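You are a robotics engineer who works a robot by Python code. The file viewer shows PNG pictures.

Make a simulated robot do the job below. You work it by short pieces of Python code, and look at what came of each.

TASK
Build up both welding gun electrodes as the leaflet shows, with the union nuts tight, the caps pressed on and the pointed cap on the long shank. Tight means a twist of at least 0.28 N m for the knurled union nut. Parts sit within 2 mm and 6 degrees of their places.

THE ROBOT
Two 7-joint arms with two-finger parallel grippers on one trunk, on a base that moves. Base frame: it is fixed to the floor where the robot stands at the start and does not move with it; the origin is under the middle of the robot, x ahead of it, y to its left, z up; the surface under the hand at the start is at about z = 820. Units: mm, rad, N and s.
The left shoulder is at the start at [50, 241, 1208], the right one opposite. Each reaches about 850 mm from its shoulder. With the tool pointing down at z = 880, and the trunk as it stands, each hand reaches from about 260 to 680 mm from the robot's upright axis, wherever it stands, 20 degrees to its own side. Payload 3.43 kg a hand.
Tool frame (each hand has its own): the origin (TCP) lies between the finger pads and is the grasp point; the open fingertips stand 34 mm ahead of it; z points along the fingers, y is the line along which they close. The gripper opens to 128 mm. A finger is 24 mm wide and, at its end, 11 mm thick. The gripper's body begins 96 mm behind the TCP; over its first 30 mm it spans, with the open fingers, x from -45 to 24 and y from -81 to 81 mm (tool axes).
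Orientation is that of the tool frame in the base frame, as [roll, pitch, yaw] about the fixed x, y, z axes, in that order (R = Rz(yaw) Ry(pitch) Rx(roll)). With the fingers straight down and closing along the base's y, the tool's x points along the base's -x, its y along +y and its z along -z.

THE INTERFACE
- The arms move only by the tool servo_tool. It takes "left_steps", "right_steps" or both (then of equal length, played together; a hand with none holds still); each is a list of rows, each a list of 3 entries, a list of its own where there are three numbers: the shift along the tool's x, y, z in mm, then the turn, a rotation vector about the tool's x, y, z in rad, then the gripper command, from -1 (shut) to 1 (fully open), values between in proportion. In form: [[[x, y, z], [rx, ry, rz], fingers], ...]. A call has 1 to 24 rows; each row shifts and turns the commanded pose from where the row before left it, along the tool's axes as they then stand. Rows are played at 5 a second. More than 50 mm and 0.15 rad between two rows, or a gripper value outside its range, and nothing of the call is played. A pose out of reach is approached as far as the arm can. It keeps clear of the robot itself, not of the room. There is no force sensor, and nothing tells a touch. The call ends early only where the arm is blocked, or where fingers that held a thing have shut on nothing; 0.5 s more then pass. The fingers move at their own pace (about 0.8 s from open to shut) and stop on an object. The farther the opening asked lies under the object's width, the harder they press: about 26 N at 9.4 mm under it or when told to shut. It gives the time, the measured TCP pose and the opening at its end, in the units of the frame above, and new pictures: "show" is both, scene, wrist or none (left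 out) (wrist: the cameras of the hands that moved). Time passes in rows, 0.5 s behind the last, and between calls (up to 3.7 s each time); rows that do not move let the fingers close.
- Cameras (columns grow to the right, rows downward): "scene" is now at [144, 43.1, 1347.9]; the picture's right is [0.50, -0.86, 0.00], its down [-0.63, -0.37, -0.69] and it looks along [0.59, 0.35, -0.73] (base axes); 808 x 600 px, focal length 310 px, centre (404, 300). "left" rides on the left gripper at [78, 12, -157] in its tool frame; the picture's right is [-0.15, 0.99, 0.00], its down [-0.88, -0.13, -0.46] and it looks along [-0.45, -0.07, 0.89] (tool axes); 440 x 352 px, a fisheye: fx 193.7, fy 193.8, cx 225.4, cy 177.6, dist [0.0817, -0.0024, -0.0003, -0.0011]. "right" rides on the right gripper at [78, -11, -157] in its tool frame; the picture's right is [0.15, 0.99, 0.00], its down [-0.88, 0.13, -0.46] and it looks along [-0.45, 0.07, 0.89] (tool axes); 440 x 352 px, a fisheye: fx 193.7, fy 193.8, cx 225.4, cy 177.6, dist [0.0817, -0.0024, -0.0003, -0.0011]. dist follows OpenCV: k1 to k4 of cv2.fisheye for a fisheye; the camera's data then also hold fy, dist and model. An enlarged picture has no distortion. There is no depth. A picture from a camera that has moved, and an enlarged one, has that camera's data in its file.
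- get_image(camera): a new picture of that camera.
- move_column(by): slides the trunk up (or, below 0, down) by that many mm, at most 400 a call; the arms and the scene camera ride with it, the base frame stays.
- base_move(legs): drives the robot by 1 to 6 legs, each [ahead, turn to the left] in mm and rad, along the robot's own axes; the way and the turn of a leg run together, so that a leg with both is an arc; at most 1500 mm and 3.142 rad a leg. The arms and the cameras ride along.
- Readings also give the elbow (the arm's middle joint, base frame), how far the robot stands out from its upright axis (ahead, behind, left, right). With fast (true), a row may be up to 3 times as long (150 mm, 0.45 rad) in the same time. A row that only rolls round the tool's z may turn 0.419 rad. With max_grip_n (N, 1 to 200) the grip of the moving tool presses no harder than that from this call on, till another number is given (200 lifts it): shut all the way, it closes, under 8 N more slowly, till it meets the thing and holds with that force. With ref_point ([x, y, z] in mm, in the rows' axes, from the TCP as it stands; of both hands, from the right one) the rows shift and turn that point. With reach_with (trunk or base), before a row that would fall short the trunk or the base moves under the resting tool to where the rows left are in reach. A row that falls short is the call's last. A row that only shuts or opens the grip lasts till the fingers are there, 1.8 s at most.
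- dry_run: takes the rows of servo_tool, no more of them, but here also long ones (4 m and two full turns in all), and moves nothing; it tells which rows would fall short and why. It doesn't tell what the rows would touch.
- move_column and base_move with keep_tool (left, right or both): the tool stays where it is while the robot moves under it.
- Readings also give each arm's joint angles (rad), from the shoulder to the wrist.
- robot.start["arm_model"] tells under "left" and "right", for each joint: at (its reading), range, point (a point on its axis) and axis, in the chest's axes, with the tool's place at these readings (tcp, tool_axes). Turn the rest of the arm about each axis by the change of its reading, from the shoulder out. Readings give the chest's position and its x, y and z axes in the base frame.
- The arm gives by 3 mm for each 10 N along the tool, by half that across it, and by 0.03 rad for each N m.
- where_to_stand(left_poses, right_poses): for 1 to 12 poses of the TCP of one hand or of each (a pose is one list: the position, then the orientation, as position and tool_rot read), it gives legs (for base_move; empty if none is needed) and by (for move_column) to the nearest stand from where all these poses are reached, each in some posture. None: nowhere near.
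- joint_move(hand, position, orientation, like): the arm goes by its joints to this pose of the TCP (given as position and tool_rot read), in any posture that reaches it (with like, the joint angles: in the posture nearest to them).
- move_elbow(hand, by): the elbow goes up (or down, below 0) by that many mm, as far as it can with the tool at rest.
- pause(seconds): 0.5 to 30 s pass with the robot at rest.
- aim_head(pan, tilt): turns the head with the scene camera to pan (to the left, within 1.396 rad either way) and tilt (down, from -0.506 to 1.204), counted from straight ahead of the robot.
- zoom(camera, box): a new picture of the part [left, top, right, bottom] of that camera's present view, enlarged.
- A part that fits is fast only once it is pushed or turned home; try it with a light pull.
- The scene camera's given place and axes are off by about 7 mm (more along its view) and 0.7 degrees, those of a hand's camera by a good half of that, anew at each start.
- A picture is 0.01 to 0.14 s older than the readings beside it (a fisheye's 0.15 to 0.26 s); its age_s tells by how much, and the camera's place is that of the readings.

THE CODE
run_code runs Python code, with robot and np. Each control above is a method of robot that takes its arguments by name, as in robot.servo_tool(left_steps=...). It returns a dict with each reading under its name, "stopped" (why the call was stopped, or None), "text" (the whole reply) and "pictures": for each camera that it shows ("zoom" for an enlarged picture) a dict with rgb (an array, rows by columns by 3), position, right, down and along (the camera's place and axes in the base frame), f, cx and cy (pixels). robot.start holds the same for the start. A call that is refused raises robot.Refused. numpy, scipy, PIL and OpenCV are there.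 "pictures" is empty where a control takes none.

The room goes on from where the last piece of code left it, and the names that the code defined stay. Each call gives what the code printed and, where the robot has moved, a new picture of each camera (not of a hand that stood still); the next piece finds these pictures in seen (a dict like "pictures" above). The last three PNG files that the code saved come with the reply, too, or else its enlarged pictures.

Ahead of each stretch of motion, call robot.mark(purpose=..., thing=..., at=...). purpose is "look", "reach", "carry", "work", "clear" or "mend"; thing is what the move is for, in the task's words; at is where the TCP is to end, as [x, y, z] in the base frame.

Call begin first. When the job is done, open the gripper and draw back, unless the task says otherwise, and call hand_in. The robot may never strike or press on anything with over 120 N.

Request:
begin()

```text
The code runs in /workdir/runs/start0.
time_s: 0.0
left_position: [305.6, 391.3, 1201.3]
left_tool_rot: [3.141, 0.0, -3.141]
left_finger_gap: 128.1
left_joint angles: [0.206, 2.094, 0.243, 1.958, 2.234, -1.758, 0.463]
left_elbow: [38.3, 508.9, 1365.9]
right_position: [370.1, 38.7, 1170.2]
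right_tool_rot: [3.141, -0.001, 3.141]
right_finger_gap: 128.2
right_joint angles: [1.908, 0.08, -1.314, 1.522, 1.906, -1.855, 1.536]
right_elbow: [339.1, -245.4, 1314.9]
trunk travel left (down, up): [-380.0, 21.0]
robot x, y, heading: [0.7, 0.4, 0.003]
stands out: [418.0, 280.0, 580.0, 305.0]
chest position: [-1.0, 0.3, 1208.7]
chest axes: [[1.0, 0.0, 0.0], [0.0, 1.0, 0.0], [0.0, 0.0, 1.0]]
head pan, tilt: [0.527, 0.813]
at 0 s; pictures: scene, right, left
```

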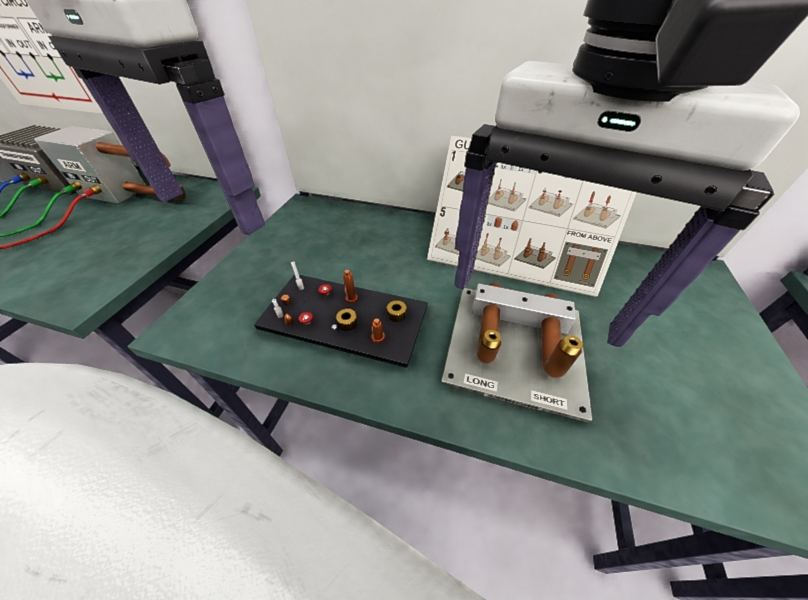

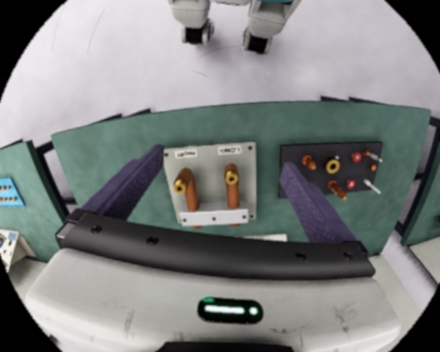

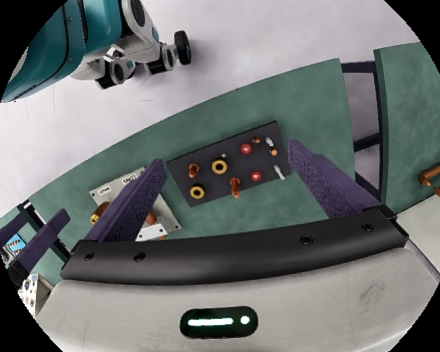

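```python
from PIL import Image
import json
def save(p,name):
    Image.fromarray(p['rgb']).save(name)
def zm(cam,box,name=None):
    r=robot.zoom(camera=cam,box=box)
    p=r['pictures']['zoom']
    if name: save(p,name)
    return p
z1=zm('scene',[420,120,660,300],'a.png')
z2=zm('scene',[250,240,435,375],'b.png')
z3=zm('scene',[430,275,610,425],'c.png')
print({k:(v if k!='rgb' else v.shape) for k,v in z1.items()})
print({k:v for k,v in robot.start.items() if k not in('pictures',)})
for c,p in robot.start['pictures'].items(): print(c,{k:(v if k!='rgb' else v.shape) for k,v in p.items()})
```

```text
{'position': array([ 144. ,   43.1, 1347.9]), 'right': array([ 0.5025, -0.8646,  0.    ]), 'down': array([-0.6284, -0.3652, -0.6868]), 'along': array([ 0.5938,  0.3451, -0.7268]), 'f': 1033.1, 'cx': -49.3, 'cy': 600.0, 'age_s': 0.103, 'rgb': (600, 808, 3)}
{'stopped': None, 'text': 'time_s: 0.0\nleft_position: [305.6, 391.3, 1201.3]\nleft_tool_rot: [3.141, 0.0, -3.141]\nleft_finger_gap: 128.1\nleft_joint angles: [0.206, 2.094, 0.243, 1.958, 2.234, -1.758, 0.463]\nleft_elbow: [38.3, 508.9, 1365.9]\nright_position: [370.1, 38.7, 1170.2]\nright_tool_rot: [3.141, -0.001, 3.141]\nright_finger_gap: 128.2\nright_joint angles: [1.908, 0.08, -1.314, 1.522, 1.906, -1.855, 1.536]\nright_elbow: [339.1, -245.4, 1314.9]\ntrunk travel left (down, up): [-380.0, 21.0]\nrobot x, y, heading: [0.7, 0.4, 0.003]\nstands out: [418.0, 280.0, 580.0, 305.0]\nchest position: [-1.0, 0.3, 1208.7]\nchest axes: [[1.0, 0.0, 0.0], [0.0, 1.0, 0.0], [0.0, 0.0, 1.0]]\nhead pan, tilt: [0.527, 0.813]', 'time_s': 0.0, 'left_position': [305.6, 391.3, 1201.3], 'left_tool_rot': [3.141, 0.0, -3.141], 'left_finger_gap': 128.1, 'left_joint angles': [0.206, 2.094, 0.243, 1.958, 2.234, -1.758, 0.463], 'left_elbow': [38.3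, 508.9, 1365.9], 'right_position': [370.1, 38.7, 1170.2], 'right_tool_rot': [3.141, -0.001, 3.141], 'right_finger_gap': 128.2, 'right_joint angles': [1.908, 0.08, -1.314, 1.522, 1.906, -1.855, 1.536], 'right_elbow': [339.1, -245.4, 1314.9], 'trunk travel left (down, up)': [-380.0, 21.0], 'robot x, y, heading': [0.7, 0.4, 0.003], 'stands out': [418.0, 280.0, 580.0, 305.0], 'chest position': [-1.0, 0.3, 1208.7], 'chest axes': [[1.0, 0.0, 0.0], [0.0, 1.0, 0.0], [0.0, 0.0, 1.0]], 'head pan, tilt': [0.527, 0.813], 'arm_model': {'left': {'at': [0.20525, 2.09422, 0.24225, 1.95774, 2.23385, -1.75824, 0.46269], 'range': [[-1.15192, 2.96706], [-0.40143, 2.56563], [-2.56563, 2.56563], [0.03491, 2.51327], [-2.86234, 2.86234], [-2.00713, 2.00713], [-3.00197, 3.00197]], 'point': [[50.0, 176.7, 0.0], [50.0, 241.1, 0.0], [40.5, 321.7, 45.5], [36.6, 507.2, 159.7], [126.0, 480.3, 189.8], [305.3, 391.0, 227.9], [305.4, 391.0, 172.9]], 'axis': [[0.0, -1.0, 0.0], [0.979, 0.0, 0.2039], [0.1019, -0.8661, -0.4894], [0.4063, 0.4853, -0.7742], [-0.8794, 0.4379, -0.187], [-0.4458, -0.8951, 0.0001], [-0.0005, 0.0003, 1.0]], 'slides': [False, False, False, False, False, False, False], 'tcp': [305.5, 390.9, -8.1], 'tool_axes': [[-1.0, -0.0007, -0.0005], [-0.0007, 1.0, -0.0003], [0.0005, -0.0003, -1.0]]}, 'right': {'at': [1.90677, 0.07959, -1.31406, 1.52263, 1.9052, -1.85511, 1.53519], 'range': [[-1.15192, 2.96706], [-0.40143, 2.56563], [-2.56563, 2.56563], [0.03491, 2.51327], [-2.86234, 2.86234], [-2.00713, 2.00713], [-3.00197, 3.00197]], 'point': [[50.0, -176.8, 0.0], [50.0, -241.2, 0.0], [137.5, -248.5, 30.6], [341.5, -246.5, 107.2], [363.6, -157.0, 140.5], [370.6, 38.7, 197.7], [370.6, 38.7, 142.7]], 'axis': [[0.0, -1.0, 0.0], [0.3298, 0.0, -0.9441], [0.9411, -0.0795, 0.3287], [-0.338, -0.2531, 0.9065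], [0.0342, 0.9592, 0.2806], [0.9994, -0.0358, 0.0007], [0.0007, 0.0, -1.0]], 'slides': [False, False, False, False, False, False, False], 'tcp': [370.7, 38.7, -38.3], 'tool_axes': [[-1.0, 0.0003, -0.0007], [0.0003, 1.0, 0.0], [0.0007, 0.0, -1.0]]}}}
scene {'position': array([ 144. ,   43.1, 1347.9]), 'right': array([ 0.5025, -0.8646,  0.    ]), 'down': array([-0.6284, -0.3652, -0.6868]), 'along': array([ 0.5938,  0.3451, -0.7268]), 'f': 309.9, 'cx': 404.0, 'cy': 300.0, 'age_s': 0.103, 'rgb': (600, 808, 3)}
right {'position': array([ 292.6,   26.2, 1327.1]), 'right': array([-1.446e-01,  9.895e-01,  3.000e-04]), 'down': array([0.8801, 0.1285, 0.4572]), 'along': array([ 0.4523,  0.0664, -0.8893]), 'f': 193.7, 'cx': 225.4, 'cy': 177.6, 'fy': 193.8, 'dist': array([ 0.0817, -0.0024, -0.0003, -0.0011]), 'model': 'fisheye', 'age_s': 0.242, 'rgb': (352, 440, 3)}
left {'position': array([ 228.8,  400.4, 1357.8]), 'right': array([1.465e-01, 9.892e-01, 3.000e-04]), 'down': array([ 0.8799, -0.1306,  0.4568]), 'along': array([ 0.452 , -0.0666, -0.8896]), 'f': 193.7, 'cx': 225.4, 'cy': 177.6, 'fy': 193.8, 'dist': array([ 0.0817, -0.0024, -0.0003, -0.0011]), 'model': 'fisheye', 'age_s': 0.218, 'rgb': (352, 440, 3)}
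at 0 s; pictures: a.png, b.png, c.png
```

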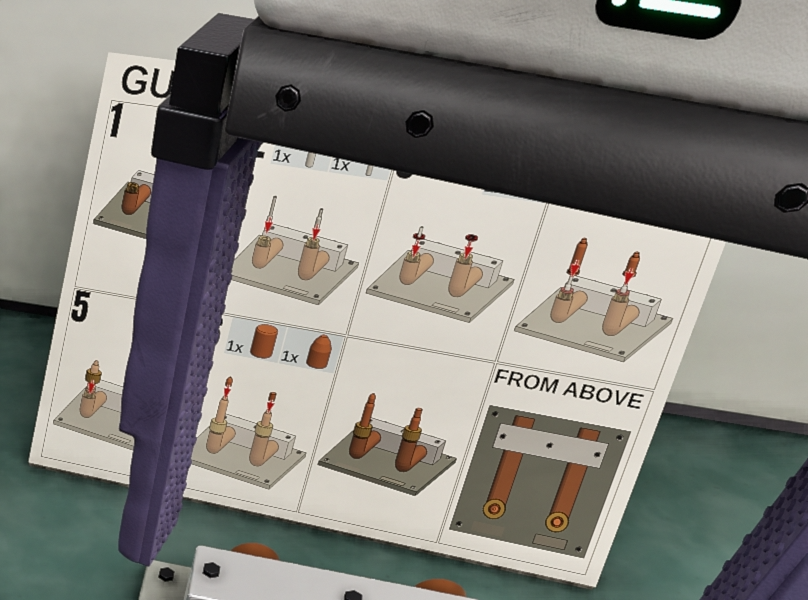

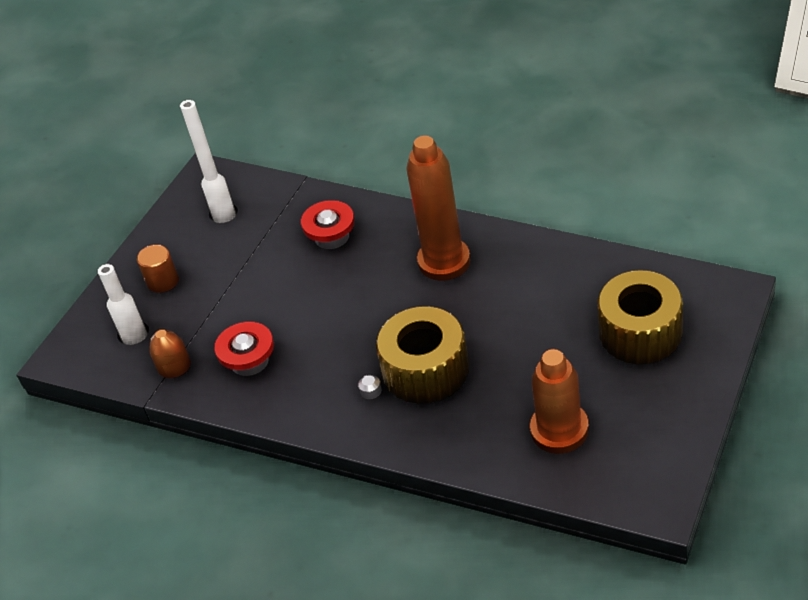

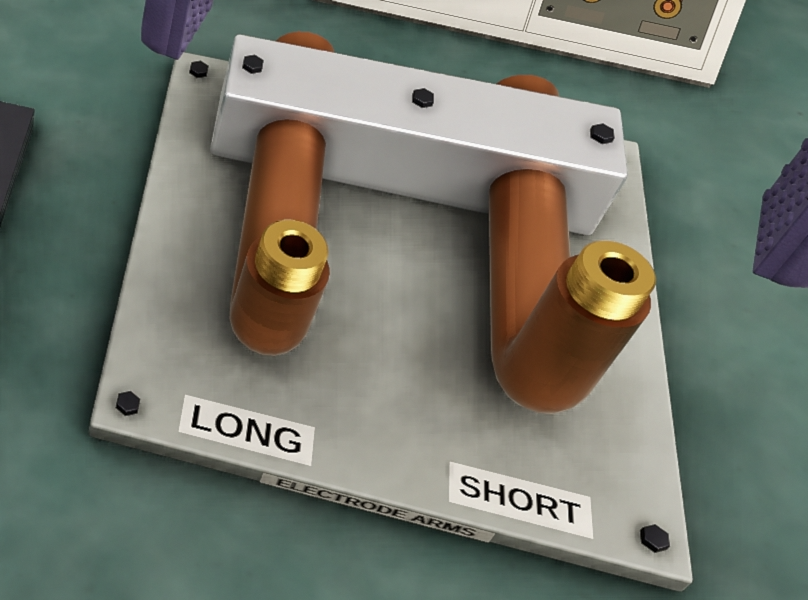

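```python
a=zm('scene',[480,155,580,230],'a.png')
b=zm('scene',[545,175,645,250],'b.png')
c=zm('scene',[425,200,565,290],'c.png')
```

```text
at 0 s; pictures: a.png, b.png, c.png
```

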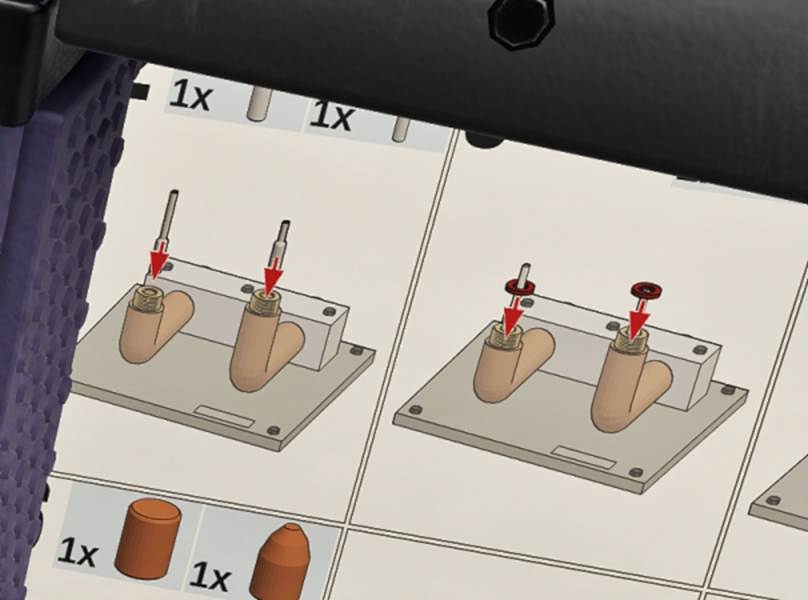

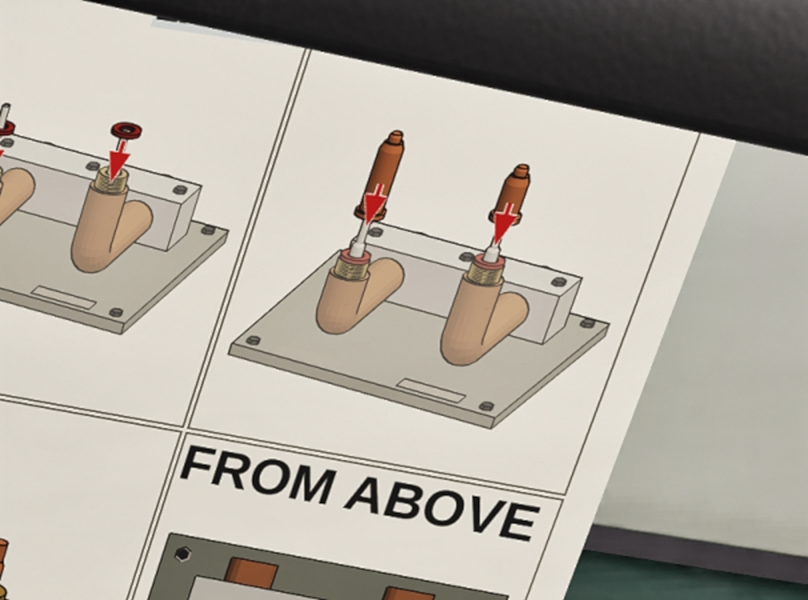

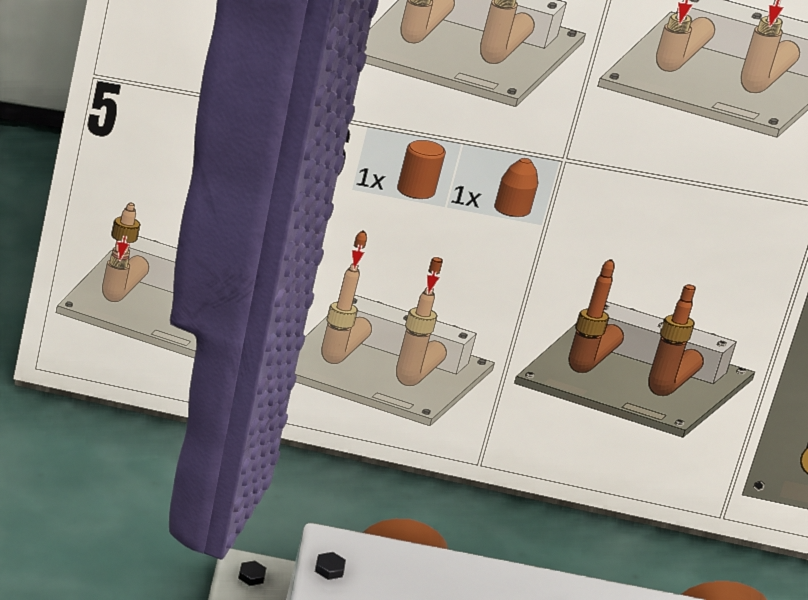

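```python
import pickle, os
from scipy.spatial.transform import Rotation as Rot
DB={}
state=dict(robot.start)
def shot(key,cam,box,name=None):
    r=robot.zoom(camera=cam,box=box)
    p=dict(r['pictures']['zoom']); p['cam']=cam; p['box']=box
    p['state']={k:v for k,v in state.items() if k not in('pictures','text','arm_model')}
    DB[key]=p
    if name: save(p,name)
    return p
r=robot.zoom(camera='left',box=[160,110,300,215]); print(r.keys(), r['text'])
shot('L0_tray','left',[160,110,300,215],'a.png')
shot('R0_tray','right',[275,125,395,215],'b.png')
shot('R0_fix','right',[150,135,270,230],'c.png')
for k in DB: print(k,{a:(v if a!='rgb' else v.shape) for a,v in DB[k].items() if a!='state'})
```

```text
dict_keys(['stopped', 'text', '2.94 times; it has an f, cx and cy of its own', 'pictures']) 2.94 times; it has an f, cx and cy of its own
L0_tray {'position': array([ 228.8,  400.4, 1357.8]), 'right': array([1.465e-01, 9.892e-01, 3.000e-04]), 'down': array([ 0.8799, -0.1306,  0.4568]), 'along': array([ 0.452 , -0.0666, -0.8896]), 'f': 569.4, 'cx': 204.4, 'cy': 268.7, 'age_s': 0.218, 'rgb': (440, 440, 3), 'cam': 'left', 'box': [160, 110, 300, 215]}
R0_tray {'position': array([ 292.6,   26.2, 1327.1]), 'right': array([-1.446e-01,  9.895e-01,  3.000e-04]), 'down': array([0.8801, 0.1285, 0.4572]), 'along': array([ 0.4523,  0.0664, -0.8893]), 'f': 511.1, 'cx': -133.4, 'cy': 246.2, 'age_s': 0.242, 'rgb': (440, 440, 3), 'cam': 'right', 'box': [275, 125, 395, 215]}
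R0_fix {'position': array([ 292.6,   26.2, 1327.1]), 'right': array([-1.446e-01,  9.895e-01,  3.000e-04]), 'down': array([0.8801, 0.1285, 0.4572]), 'along': array([ 0.4523,  0.0664, -0.8893]), 'f': 676.1, 'cx': 279.0, 'cy': 201.3, 'age_s': 0.242, 'rgb': (440, 440, 3), 'cam': 'right', 'box': [150, 135, 270, 230]}
at 0 s; pictures: a.png, b.png, c.png
```

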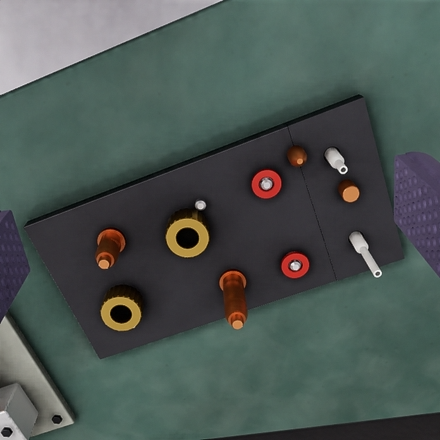

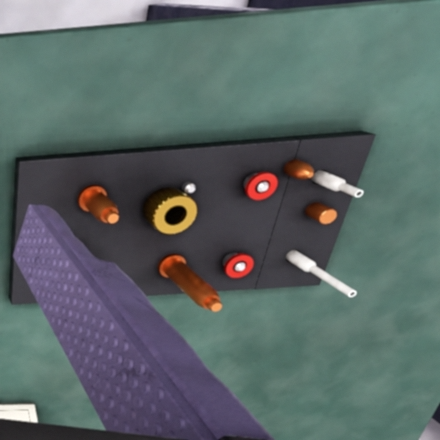

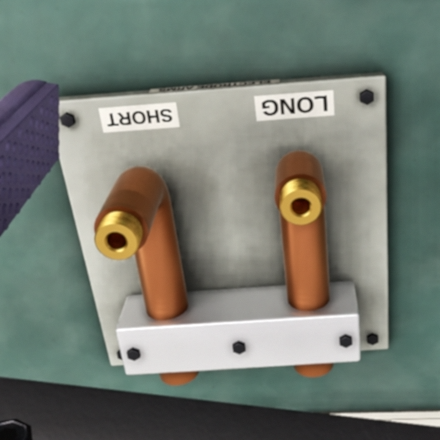

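```python
shot('S0_tray','scene',[250,240,435,375]); shot('S0_fix','scene',[430,275,610,425])
def ray(p,u,v):
    d=p['along']+p['right']*(u-p['cx'])/p['f']+p['down']*(v-p['cy'])/p['f']
    return np.array(p['position']),d/np.linalg.norm(d)
def proj(p,X):
    d=np.array(X)-p['position']; z=d@p['along']
    return np.stack([p['cx']+p['f']*(d@p['right'])/z,p['cy']+p['f']*(d@p['down'])/z],-1)
def tri(obs):
    A=np.zeros((3,3));b=np.zeros(3);R=[]
    for k,u,v in obs:
        o,d=ray(DB[k],u,v);M=np.eye(3)-np.outer(d,d);A+=M;b+=M@o;R.append((o,M))
    X=np.linalg.solve(A,b)
    return X,[np.linalg.norm(M@(X-o)) for o,M in R]
np.set_printoptions(precision=2,suppress=True,linewidth=160)
O={'tubeL':[('S0_tray',188,104),('L0_tray',378,273),('R0_tray',352,293)],
'tubeS':[('S0_tray',106.5,270),('L0_tray',343,169),('R0_tray',359,193)],
'capF':[('S0_tray',154,254),('L0_tray',350,193),('R0_tray',328,215)],
'capP':[('S0_tray',163,333),('L0_tray',298,159)],
'seal1':[('S0_tray',327,218),('L0_tray',295,265),('R0_tray',240,266)],
'seal2':[('S0_tray',244,343),('L0_tray',266,184),('R0_tray',262,186)],
'shankL':[('S0_tray',424,143),('L0_tray',237,324),('R0_tray',216,307)],
'shankS':[('S0_tray',553,358),('L0_tray',104,264),('R0_tray',113,218)],
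'nut1':[('S0_tray',420,338),('L0_tray',187,237),('R0_tray',176,214)],
'nut2':[('S0_tray',640,299),('L0_tray',121,314)],
'pin':[('S0_tray',369,381),('L0_tray',200,205),('R0_tray',191,188)],
'tc1':[('S0_tray',18,376),('L0_tray',360,97),('R0_tray',374,135)],
'tc2':[('S0_tray',686,547),('L0_tray',25,225),('R0_tray',18,158)],
'tc3':[('S0_tray',775,278),('L0_tray',100,358),('R0_tray',12,304)],
'armL':[('S0_fix',294,245),('R0_fix',301,206)],
'armS':[('S0_fix',617,269),('R0_fix',117,241)],
'b1':[('S0_fix',127,402),('R0_fix',366,96)],
'b2':[('S0_fix',655,537),('R0_fix',68,120)],
'b3':[('S0_fix',252,62),('R0_fix',346,341)],
'b4':[('S0_fix',423,96),('R0_fix',239,348)],
'b5':[('S0_fix',602,132),('R0_fix',134,354)],
}
P0={}
for k,o in O.items():
    X,e=tri(o);P0[k]=X;print(k,X,np.array(e))
```

```text
tubeL [481.3  519.13 912.52] [4.99 1.21 4.86]
tubeS [393.04 498.07 882.63] [4.48 1.24 5.5 ]
capF [425.43 508.59 858.  ] [3.83 1.18 4.76]
capP [384.54 462.19 859.91] [0.39 0.39]
seal1 [494.04 453.47 853.71] [5.07 1.3  5.3 ]
seal2 [407.22 433.11 852.52] [4.2  1.26 5.06]
shankL [509.37 390.02 922.39] [5.3  1.38 4.89]
shankS [446.16 277.22 894.76] [3.99 1.19 4.38]
nut1 [443.73 353.25 865.7 ] [3.81 1.17 4.58]
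nut2 [513.1  273.95 868.27] [2.52 2.52]
pin [420.84 369.06 847.84] [3.49 1.37 4.63]
tc1 [344.79 524.85 838.47] [5.07 1.97 6.81]
tc2 [419.23 195.15 840.89] [1.48 1.43 2.66]
tc3 [581.47 233.53 844.61] [5.17 1.49 4.58]
armL [509.47  73.71 903.53] [0.05 0.05]
armS [536.61 -46.66 936.34] [1.03 1.03]
b1 [449.26 117.68 819.63] [0.3 0.3]
b2 [ 499.81 -109.41  827.34] [0.82 0.82]
b3 [661.94 140.13 853.55] [0.12 0.12]
b4 [682.54  48.54 854.71] [0.99 0.99]
b5 [696.4  -41.07 861.73] [1.86 1.86]
at 0 s; pictures: 012_zoom.png, 013_zoom.png
```

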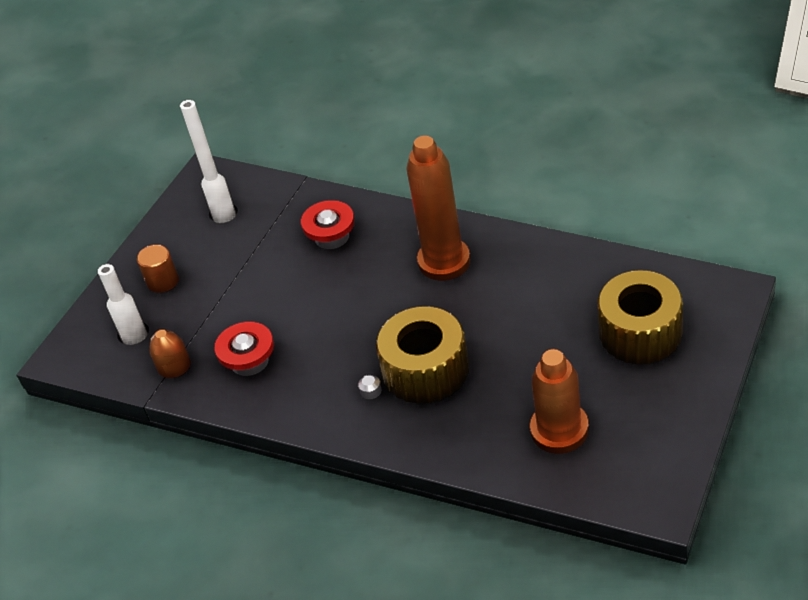

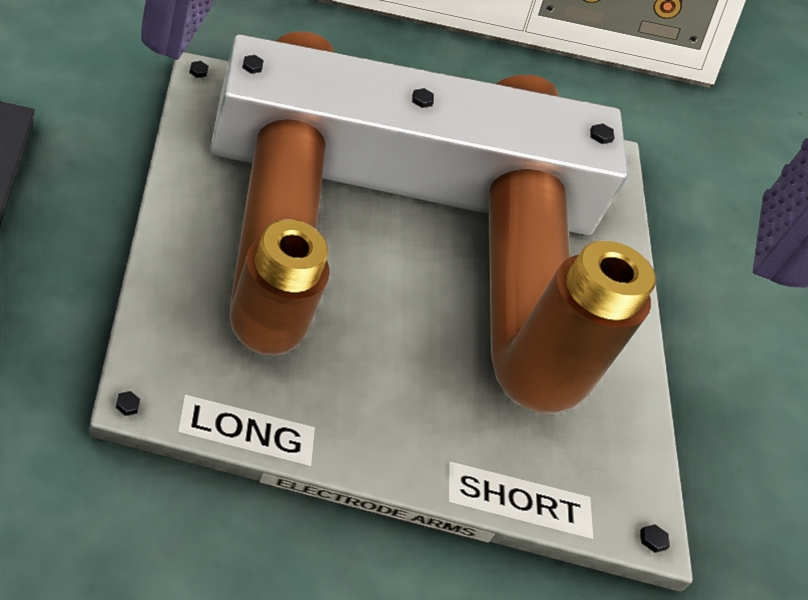

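```python
shot('S0_a','scene',[265,255,345,330],'a.png')
shot('S0_b','scene',[325,262,415,348],'b.png')
shot('S0_c','scene',[470,315,590,390],'c.png')
for k in ['S0_a','S0_b','S0_c']: print(k,DB[k]['f'],DB[k]['cx'],DB[k]['cy'])
```

```text
S0_a 2479.4 1196.0 360.0
S0_b 2162.3 641.2 265.1
S0_c 2086.8 -444.4 -53.5
at 0 s; pictures: a.png, b.png, c.png
```

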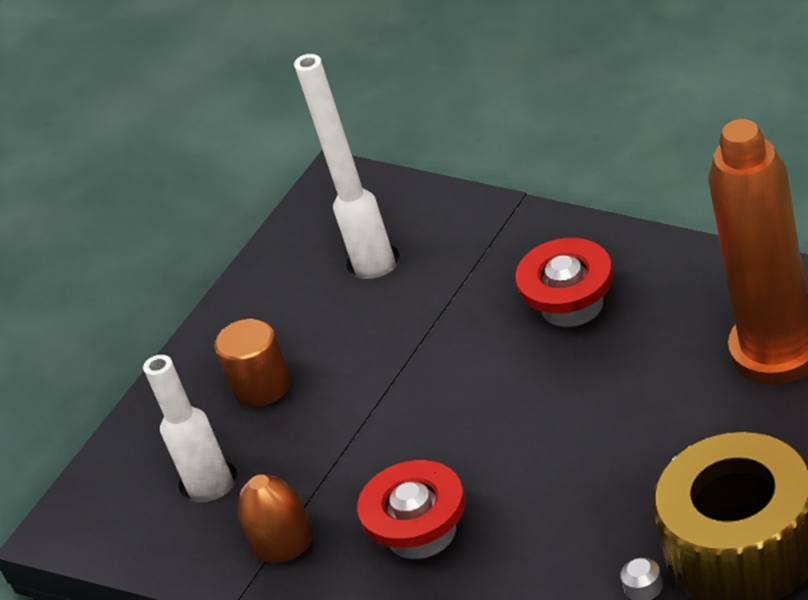

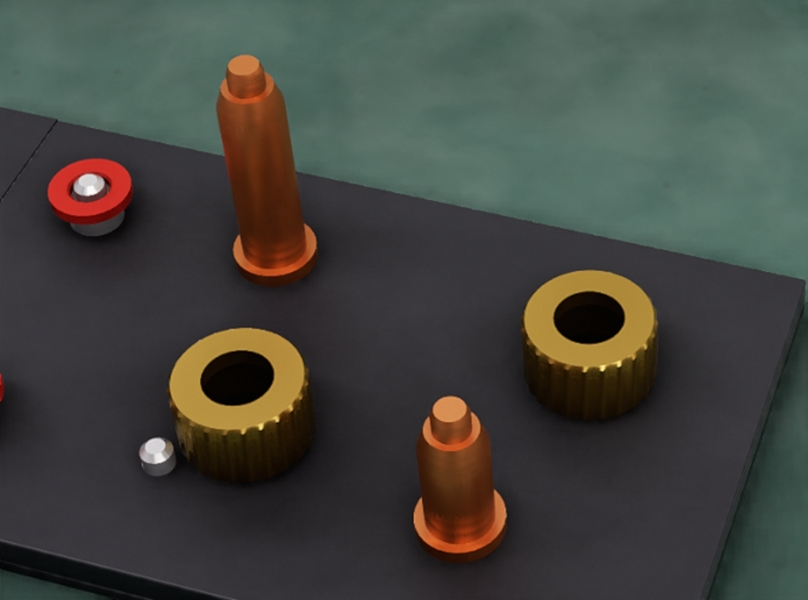

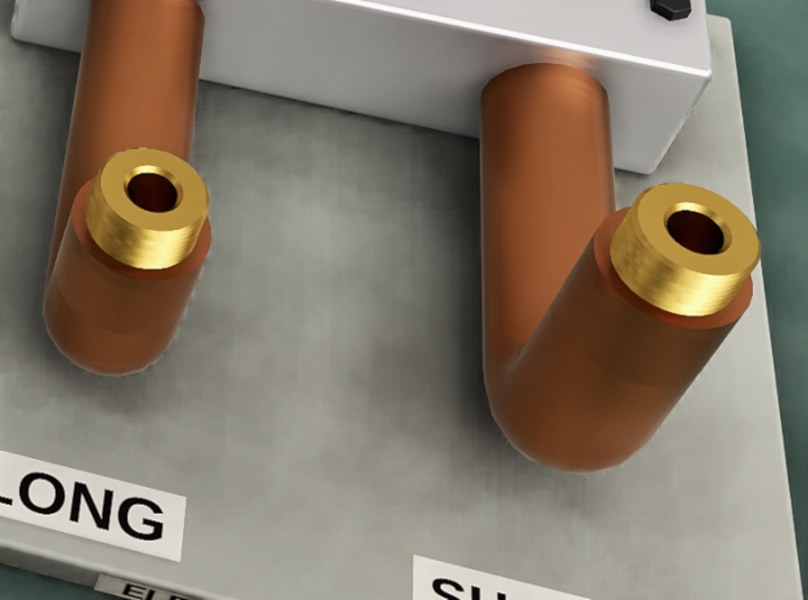

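```python
shot('S0_lf','scene',[120,120,300,250],'a.png')
shot('L0_f1','left',[115,145,185,215],'b.png')
shot('L0_f2','left',[275,128,345,198],'c.png')
def pose(st,h):
    return np.array(st[h+'_position'],float), Rot.from_euler('xyz',st[h+'_tool_rot']).as_matrix()
t,R=pose(state,'left')
for k in ['S0_lf','L0_f1','L0_f2']:
    print(k,[proj(DB[k],t+R@np.array(q)) for q in [(0,-64,34),(0,64,34)]])
p=DB['L0_f1']; print(R.T@(p['position']-t), R.T@p['right'],R.T@p['down'],R.T@p['along'])
t,R=pose(state,'right');p=DB['R0_fix']; print(R.T@(p['position']-t), R.T@p['right'],R.T@p['down'],R.T@p['along'])
```

```text
S0_lf [array([571.34, 468.53]), array([238.36, 333.95])]
L0_f1 [array([353.96, 155.35]), array([1006.78,   65.08])]
L0_f2 [array([-556.94,  258.8 ]), array([ 66.42, 172.61])]
[  76.79    9.24 -156.49] [-0.15  0.99  0.  ] [-0.88 -0.13 -0.46] [-0.45 -0.07  0.89]
[  77.65  -12.45 -156.83] [0.15 0.99 0.  ] [-0.88  0.13 -0.46] [-0.45  0.07  0.89]
at 0 s; pictures: a.png, b.png, c.png
```

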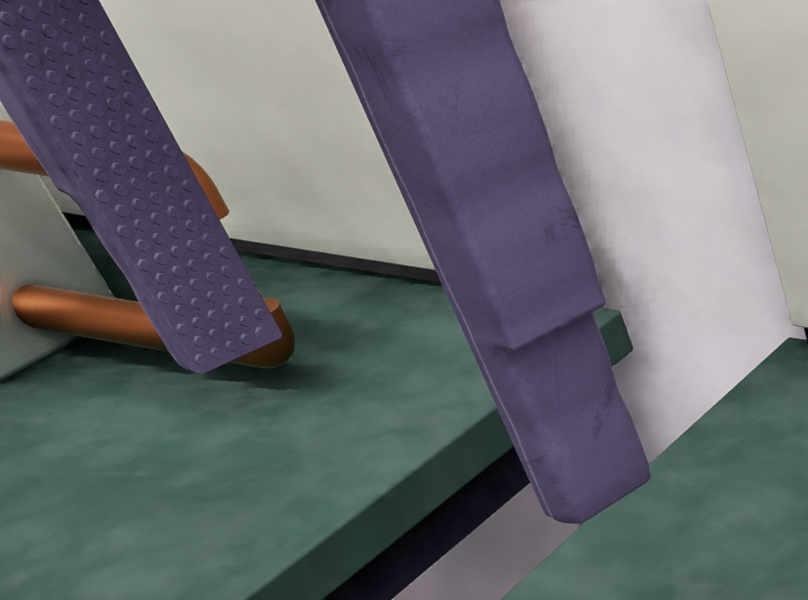

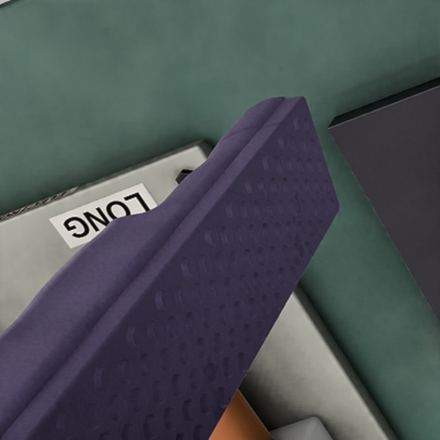

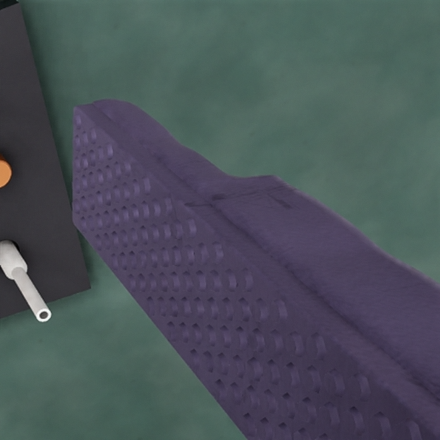

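```python
t,R=pose(state,'left')
for k,u,v in [('L0_f1',305,96),('L0_f1',339,206),('L0_f2',75,105),('L0_f2',73,221)]:
    o,d=ray(DB[k],u,v);o=R.T@(o-t);d=R.T@d
    print(o+d*(34-o[2])/d[2], o+d*(26-o[2])/d[2])
def Rdown(yaw):
    return Rot.from_euler('z',yaw).as_matrix()@np.diag([-1.,1,-1])
def Rlook(az,el):
    z=np.array([np.cos(az)*np.cos(el),np.sin(az)*np.cos(el),-np.sin(el)])
    y=np.cross(z,[0,0,1.]);y/=np.linalg.norm(y);x=np.cross(y,z)
    return np.stack([x,y,z],1)
def rel(t0,R0,t1,R1,g):
    return [list(map(float,R0.T@(t1-t0))),list(map(float,Rot.from_matrix(R0.T@R1).as_rotvec())),float(g)]
tr,Rr=pose(state,'right')
for az,el,roll,T in [(55,15,0,(440,-185,960)),(55,15,90,(440,-185,1000)),(55,15,-90,(440,-185,1000)),(55,30,180,(440,-185,1020))]:
    R1=Rlook(np.radians(az),np.radians(el))@Rot.from_euler('z',np.radians(roll)).as_matrix()
    print(az,el,roll,np.linalg.norm(rel(tr,Rr,np.array(T),R1,1)[1]))
    print(robot.dry_run(right_steps=[rel(tr,Rr,np.array(T),R1,1)])['text'])
tl,Rl=pose(state,'left')
for T in [(481,519,890),(385,462,875),(509,74,940),(537,-47,1080),(537,-47,950)]:
    print(T,robot.dry_run(left_steps=[rel(tl,Rl,np.array(T),Rdown(0),1)])['text'])
```

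```text
[ 13.54 -69.81  34.  ] [ 16.19 -66.49  26.  ]
[-10.53 -70.14  34.  ] [ -6.86 -66.81  26.  ]
[13.62 65.64 34.  ] [16.27 63.27 26.  ]
[-10.69  65.34  34.  ] [-7.02 62.98 26.  ]
55 15 0 2.3903750141725157
every row is in reach
55 15 90 2.6609863828566427
right hand would fall short: row 1 (row 1: joint 4 at its end (1 is at the shoulder); short by 139.0 mm and 1.274 rad; another posture of the arm reaches the last pose; with reach_with the robot looks for a place from which the rows are in reach)
55 15 -90 1.424829311316218
every row is in reach
55 30 180 1.3904739340829284
every row is in reach
(481, 519, 890) every row is in reach
(385, 462, 875) every row is in reach
(509, 74, 940) left hand would fall short: row 1 (row 1: joint 1, 2 at its end (1 is at the shoulder); short by 111.0 mm and 0.0 rad; another posture of the arm reaches the last pose; with reach_with the robot looks for a place from which the rows are in reach)
(537, -47, 1080) left hand would fall short: row 1 (row 1: joint 1, 2 at its end (1 is at the shoulder); short by 211.0 mm and 0.0 rad; no clear posture reaches the last pose from here; it does with the base 300.0 mm ahead and 0.0 to the left and the trunk moved by -150.0; it does with the tool turned by [-0.262, 0.0, 0.0] rad about the base axes; with reach_with the robot looks for a place from which the rows are in reach)
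(537, -47, 950) left hand would fall short: row 1 (row 1: joint 1, 2 at its end (1 is at the shoulder); short by 226.0 mm and 0.0 rad; no clear posture reaches the last pose from here; it does with the base 300.0 mm ahead and 0.0 to the left and the trunk moved by -300.0; it does with the tool turned by [-0.262, 0.0, 0.0] rad about the base axes; with reach_with the robot looks for a place from which the rows are in reach)
at 0 s; pictures: scene
```

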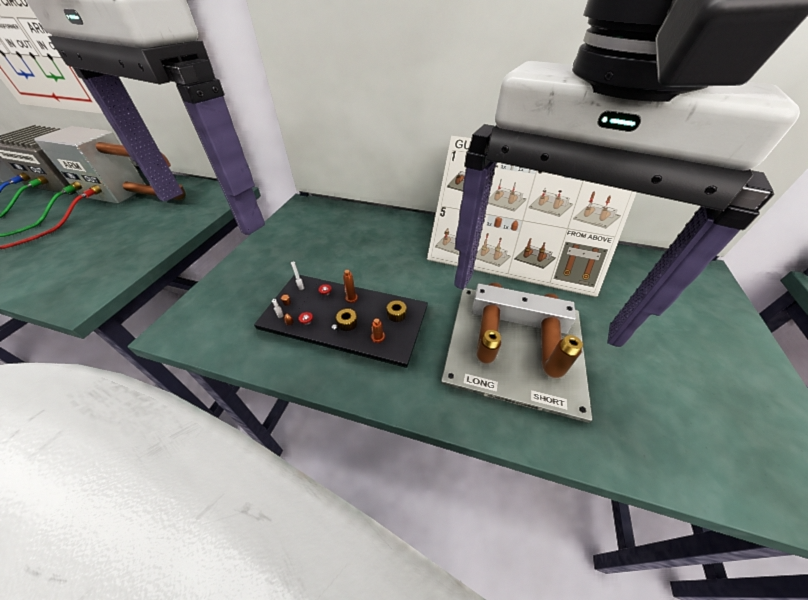

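```python
from scipy.optimize import least_squares
AM=robot.start['arm_model']
def fk(h,q,chest=None):
    m=AM[h];Rr=np.eye(3);tt=np.zeros(3);pts=[]
    for i in range(7):
        p=np.array(m['point'][i]);a=np.array(m['axis'][i]);a=a/np.linalg.norm(a)
        pts.append(Rr@p+tt)
        Ri=Rot.from_rotvec(a*(q[i]-m['at'][i])).as_matrix()
        tt=Rr@(p-Ri@p)+tt;Rr=Rr@Ri
    c=np.array(state['chest position']) if chest is None else chest
    return Rr@np.array(m['tcp'])+tt+c, Rr@np.array(m['tool_axes']).T,[p+c for p in pts]
def ik(h,T,R,q0,ez=None,w=0.5):
    rg=np.array(AM[h]['range'])
    def f(q):
        t,Rq,pts=fk(h,q)
        r=[t-T,300*Rot.from_matrix(R.T@Rq).as_rotvec(),w*(q-q0)]
        if ez is not None:r.append([0.05*(pts[3][2]-ez)])
        return np.concatenate(r)
    s=least_squares(f,np.clip(q0,rg[:,0]+.01,rg[:,1]-.01),bounds=(rg[:,0],rg[:,1]))
    return s.x,np.linalg.norm(s.fun[:6]),fk(h,s.x)[2][3]
q0=np.array([1.2,0.9,-1.0,1.0,1.,-1.,0.])
for T in [(481,519,990),(481,519,890),(385,462,875),(446,277,900),(509,74,940),(509,74,1060),(537,-47,1080),(537,-47,970)]:
    for ez in (1150,1230):
        for qq in ([1.2,0.9,-1.0,1.0,1.5,-1.5,0.],):
            print(T,ez,*ik('left',np.array(T,float),Rdown(0),np.array(qq),ez))
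```

```text
(481, 519, 990) 1150 [ 1.09  1.1  -0.77  1.28  1.25 -1.85  0.04] 0.0008761542566821588 [ 190.06  511.98 1150.53]
(481, 519, 990) 1230 [ 1.75  1.19 -1.77  1.28  1.64 -1.56  0.08] 0.0016249527719781108 [ 180.37  522.2  1228.4 ]
(481, 519, 890) 1150 [ 1.09  1.15 -1.14  1.24  1.39 -1.5   0.06] 0.000783232283683311 [ 181.31  516.24 1149.93]
(481, 519, 890) 1230 [ 1.77  1.12 -2.17  1.24  1.8  -1.21  0.05] 0.001820328256867618 [ 198.2   513.18 1227.9 ]
(385, 462, 875) 1150 [ 0.5   1.37 -0.67  1.79  1.36 -1.45  0.34] 0.005789114805720691 [  98.15  542.66 1151.08]
(385, 462, 875) 1230 [ 2.02  1.38 -2.41  1.79  1.57 -1.17  0.37] 0.006642213143844771 [ 119.66  543.36 1226.64]
(446, 277, 900) 1150 [ 1.24  0.97 -1.37  1.82  1.37 -1.54  0.84] 0.0021139526521389116 [ 230.63  486.39 1149.67]
(446, 277, 900) 1230 [ 1.71  0.94 -1.99  1.82  1.58 -1.26  0.86] 0.002482281309957107 [ 245.62  481.04 1228.88]
(509, 74, 940) 1150 [ 1.36  0.33 -1.36  1.41  1.35 -1.67  1.05] 0.001872158821285676 [ 342.82  323.23 1149.82]
(509, 74, 940) 1230 [ 1.65  0.33 -1.8   1.41  1.68 -1.38  1.06] 0.001921119565142695 [ 348.18  322.42 1229.27]
(509, 74, 1060) 1150 [ 1.42  0.24 -1.05  1.37  1.31 -2.01  1.03] 0.07608021030817233 [ 352.13  299.58 1173.72]
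(509, 74, 1060) 1230 [ 1.63  0.32 -1.37  1.37  1.58 -1.79  1.06] 0.001703881997452366 [ 348.86  319.73 1229.75]
(537, -47, 1080) 1150 [ 1.5  -0.23 -0.87  0.81  0.98 -2.01  0.88] 0.16207551362001046 [ 347.25  155.09 1199.15]
(537, -47, 1080) 1230 [ 1.62 -0.16 -1.18  0.81  1.33 -1.88  0.94] 0.001790367875040114 [ 351.34  173.36 1230.07]
(537, -47, 970) 1150 [ 1.35 -0.14 -1.13  0.9   1.09 -1.79  0.94] 0.0019548271919872413 [ 347.87  180.04 1150.33]
(537, -47, 970) 1230 [ 1.65 -0.1  -1.74  0.9   1.74 -1.48  0.98] 0.001974618070635704 [ 354.87  191.14 1229.07]
at 0 s; pictures: none, as the robot has not moved
```

```python
from scipy.spatial.transform import Slerp
LOG=[]
def upd(r):
    for k,v in r.items():
        if k not in('pictures','text'): state[k]=v
    LOG.append({k:v for k,v in r.items() if k not in('pictures',)})
    return r
def show(h='left'):
    print('t',state['time_s'],h,state[h+'_position'],state[h+'_tool_rot'],'gap',state[h+'_finger_gap'],'q',state[h+'_joint angles'],'elb',state[h+'_elbow'],'chest',state['chest position'],state['robot x, y, heading'],'stopped',state['stopped'])
def gcmd(mm): return float(np.clip(mm/64.-1,-1,1))
CMD={h:list(pose(state,h))+[1.0] for h in('left','right')}
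def rounded(pts,rad):
    pts=[np.array(p,float) for p in pts];out=[pts[0]]
    for i in range(1,len(pts)-1):
        a,b,c=pts[i-1],pts[i],pts[i+1];la=np.linalg.norm(a-b);lc=np.linalg.norm(c-b)
        ra=min(rad[i-1],la*(1 if i==1 else .5));rc=min(rad[i-1],lc*(1 if i==len(pts)-2 else .5))
        A=b+(a-b)/la*ra;C=b+(c-b)/lc*rc
        for s in np.linspace(0,1,15): out.append((1-s)**2*A+2*s*(1-s)*b+s*s*C)
    out.append(pts[-1]);return np.array(out)
def plan(h,way,R1=None,g1=None,n=None,rad=None,vmax=42,wmax=0.13,rspan=(0,1),gspan=(0,1)):
    t0,R0,g0=CMD[h];R1=R0 if R1 is None else R1;g1=g0 if g1 is None else g1
    C=rounded([t0]+list(way),rad or [40]*len(way))
    L=np.r_[0,np.cumsum(np.linalg.norm(np.diff(C,axis=0),axis=1)+1e-9)]
    rv=Rot.from_matrix(R0.T@R1).as_rotvec()
    if n is None: n=int(min(24,max(2,np.ceil(max(1.57*L[-1]/vmax,np.sqrt(L[-1]/2.5),1.57*np.linalg.norm(rv)/wmax/(rspan[1]-rspan[0]))))))
    out=[]
    for i in range(1,n+1):
        s=0.5-0.5*np.cos(np.pi*i/n)
        p=np.array([np.interp(s*L[-1],L,C[:,j]) for j in range(3)])
        sr=np.clip((s-rspan[0])/(rspan[1]-rspan[0]),0,1);sg=np.clip((s-gspan[0])/(gspan[1]-gspan[0]),0,1)
        out.append((p,R0@Rot.from_rotvec(rv*sr).as_matrix(),g0+(g1-g0)*sg))
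    return out
def rows(h,poses):
    t,R,g=CMD[h];out=[]
    for p,Rp,gp in poses:
        out.append(rel(t,R,p,Rp,gp));t,R=p,Rp
    return out
def play(h,poses,**kw):
    r=upd(robot.servo_tool(**{h+'_steps':rows(h,poses)},**kw))
    CMD[h]=list(poses[-1]);show(h)
    t,R=pose(state,h);print('   meas-cmd',t-CMD[h][0],Rot.from_matrix(R@CMD[h][1].T).as_rotvec()*1000)
    if r['stopped']: print(r['text'])
    return r
Rv=Rlook(np.radians(60),np.radians(35))@Rot.from_euler('z',np.pi).as_matrix()
Tv=np.array([445,-150,1004.])
pr=plan('right',[(400,-140,1130),Tv],Rv,rad=[100]);print(len(pr))
print(robot.dry_run(right_steps=rows('right',pr))['text'])
print(ik('right',Tv,Rv,np.array(state['right_joint angles'])))
z=[[0,0,0],[0,0,0],1]
W=[tl,np.array([481,519,990.]),np.array([481,519,890.]),np.array([481,519,1000.]),np.array([509,74,1040.]),np.array([537,-47,1080.]),np.array([537,-47,965.])]
print(robot.dry_run(right_steps=[rel(tr,Rr,Tv,Rv,1)]+[z]*5,left_steps=[rel(W[i],Rdown(0),W[i+1],Rdown(0),0) for i in range(6)])['text'])
```

```text
17
every row is in reach
(array([ 1.27,  1.31, -1.49,  2.18,  1.66, -0.51, -0.34]), np.float64(0.006710674155399852), array([ 145.07, -534.98, 1180.79]))
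left hand would fall short: row 4, 5, 6 (row 4: joint 1, 2 at its end (1 is at the shoulder); short by 104.0 mm and 0.0 rad; no clear posture reaches the last pose from here; it does with the base 300.0 mm ahead and 0.0 to the left and the trunk moved by -300.0; it does with the tool turned by [-0.262, 0.0, 0.0] rad about the base axes; with reach_with the robot looks for a place from which the rows are in reach)
at 0 s; pictures: scene
```

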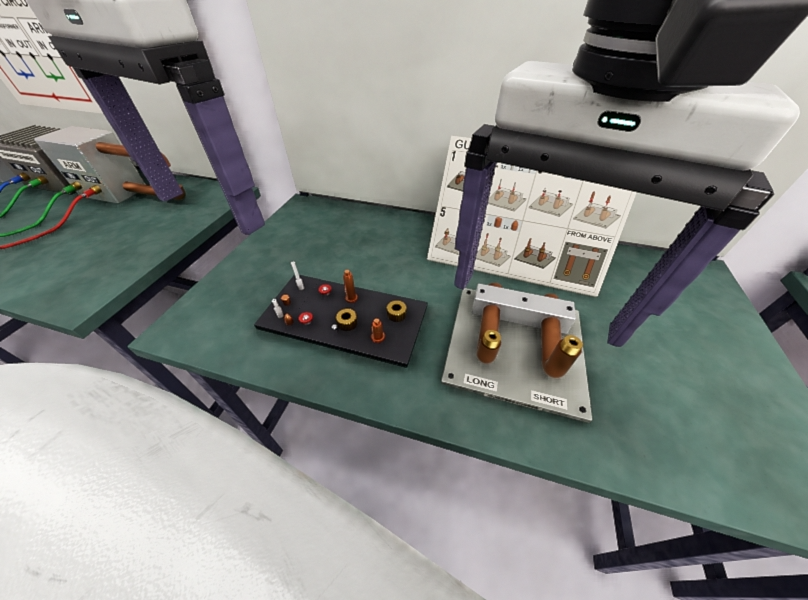

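```python
robot.mark(purpose="look",thing="leaflet and electrode arms",at=list(map(float,Tv)))
r=play('right',pr)
print(state['left_position'])
shot('S1_leaf','scene',[420,125,650,300],'a.png')
print(robot.dry_run(left_steps=[rel(tl,Rl,np.array([537,-47,1080.]),Rdown(0),1)])['text'])
print(robot.dry_run(left_steps=[rel(tl,Rl,np.array([537,-47,960.]),Rdown(0),1)])['text'])
```

```text
t 3.9 right [445.7, -149.5, 1004.1] [3.139, 0.96, -2.096] gap 128.2 q [1.103, 1.299, -1.304, 2.185, 1.628, -0.555, -0.321] elb [142.3, -531.9, 1165.7] chest [-1.0, 0.3, 1208.6] [0.7, 0.4, 0.003] stopped None
   meas-cmd [0.7 0.5 0.1] [0.8  1.25 0.52]
[305.6, 391.3, 1201.3]
left hand would fall short: row 1 (row 1: joint 1, 2 at its end (1 is at the shoulder); short by 211.0 mm and 0.0 rad; another posture of the arm reaches the last pose; with reach_with the robot looks for a place from which the rows are in reach)
left hand would fall short: row 1 (row 1: joint 1, 2 at its end (1 is at the shoulder); short by 224.0 mm and 0.0 rad; another posture of the arm reaches the last pose; with reach_with the robot looks for a place from which the rows are in reach)
at 4 s; pictures: scene, right, a.png
```

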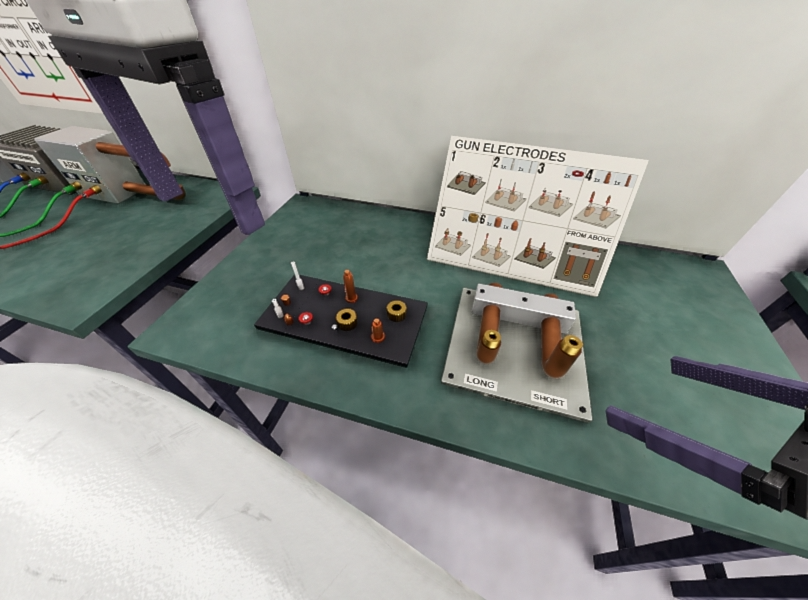

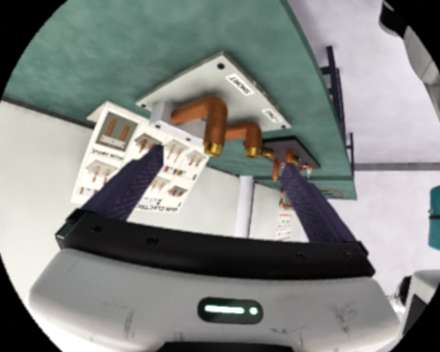

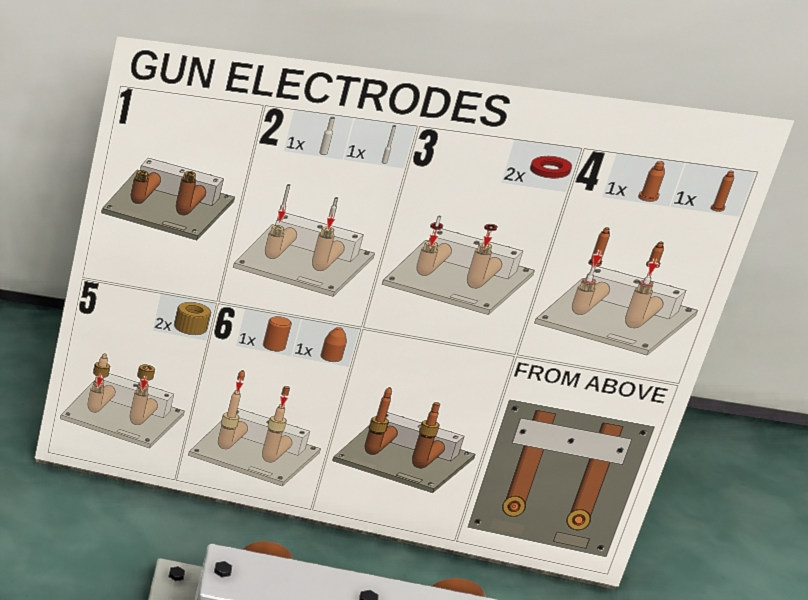

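```python
shot('S1_l2','scene',[488,150,568,210],'a.png')
shot('R1_fix','right',[140,45,300,185],'b.png')
shot('R1_arms','right',[197,115,270,188],'c.png')
t,R=pose(state,'right');p=DB['R1_fix']; print(R.T@(p['position']-t), R.T@p['right']*100,R.T@p['along']*100)
t,R=pose(DB['R0_fix']['state'],'right');p=DB['R0_fix']; print(R.T@(p['position']-t), R.T@p['right']*100,R.T@p['along']*100)
print(DB['S1_l2']['position'],DB['S1_l2']['along']*100)
```

```text
[  77.42  -11.16 -157.17] [14.68 98.92  0.06] [-44.96   6.63  89.09]
[  77.65  -12.45 -156.83] [14.52 98.94  0.04] [-45.31   6.61  88.89]
[ 144.    43.  1347.9] [ 59.38  34.52 -72.68]
at 4 s; pictures: a.png, b.png, c.png
```

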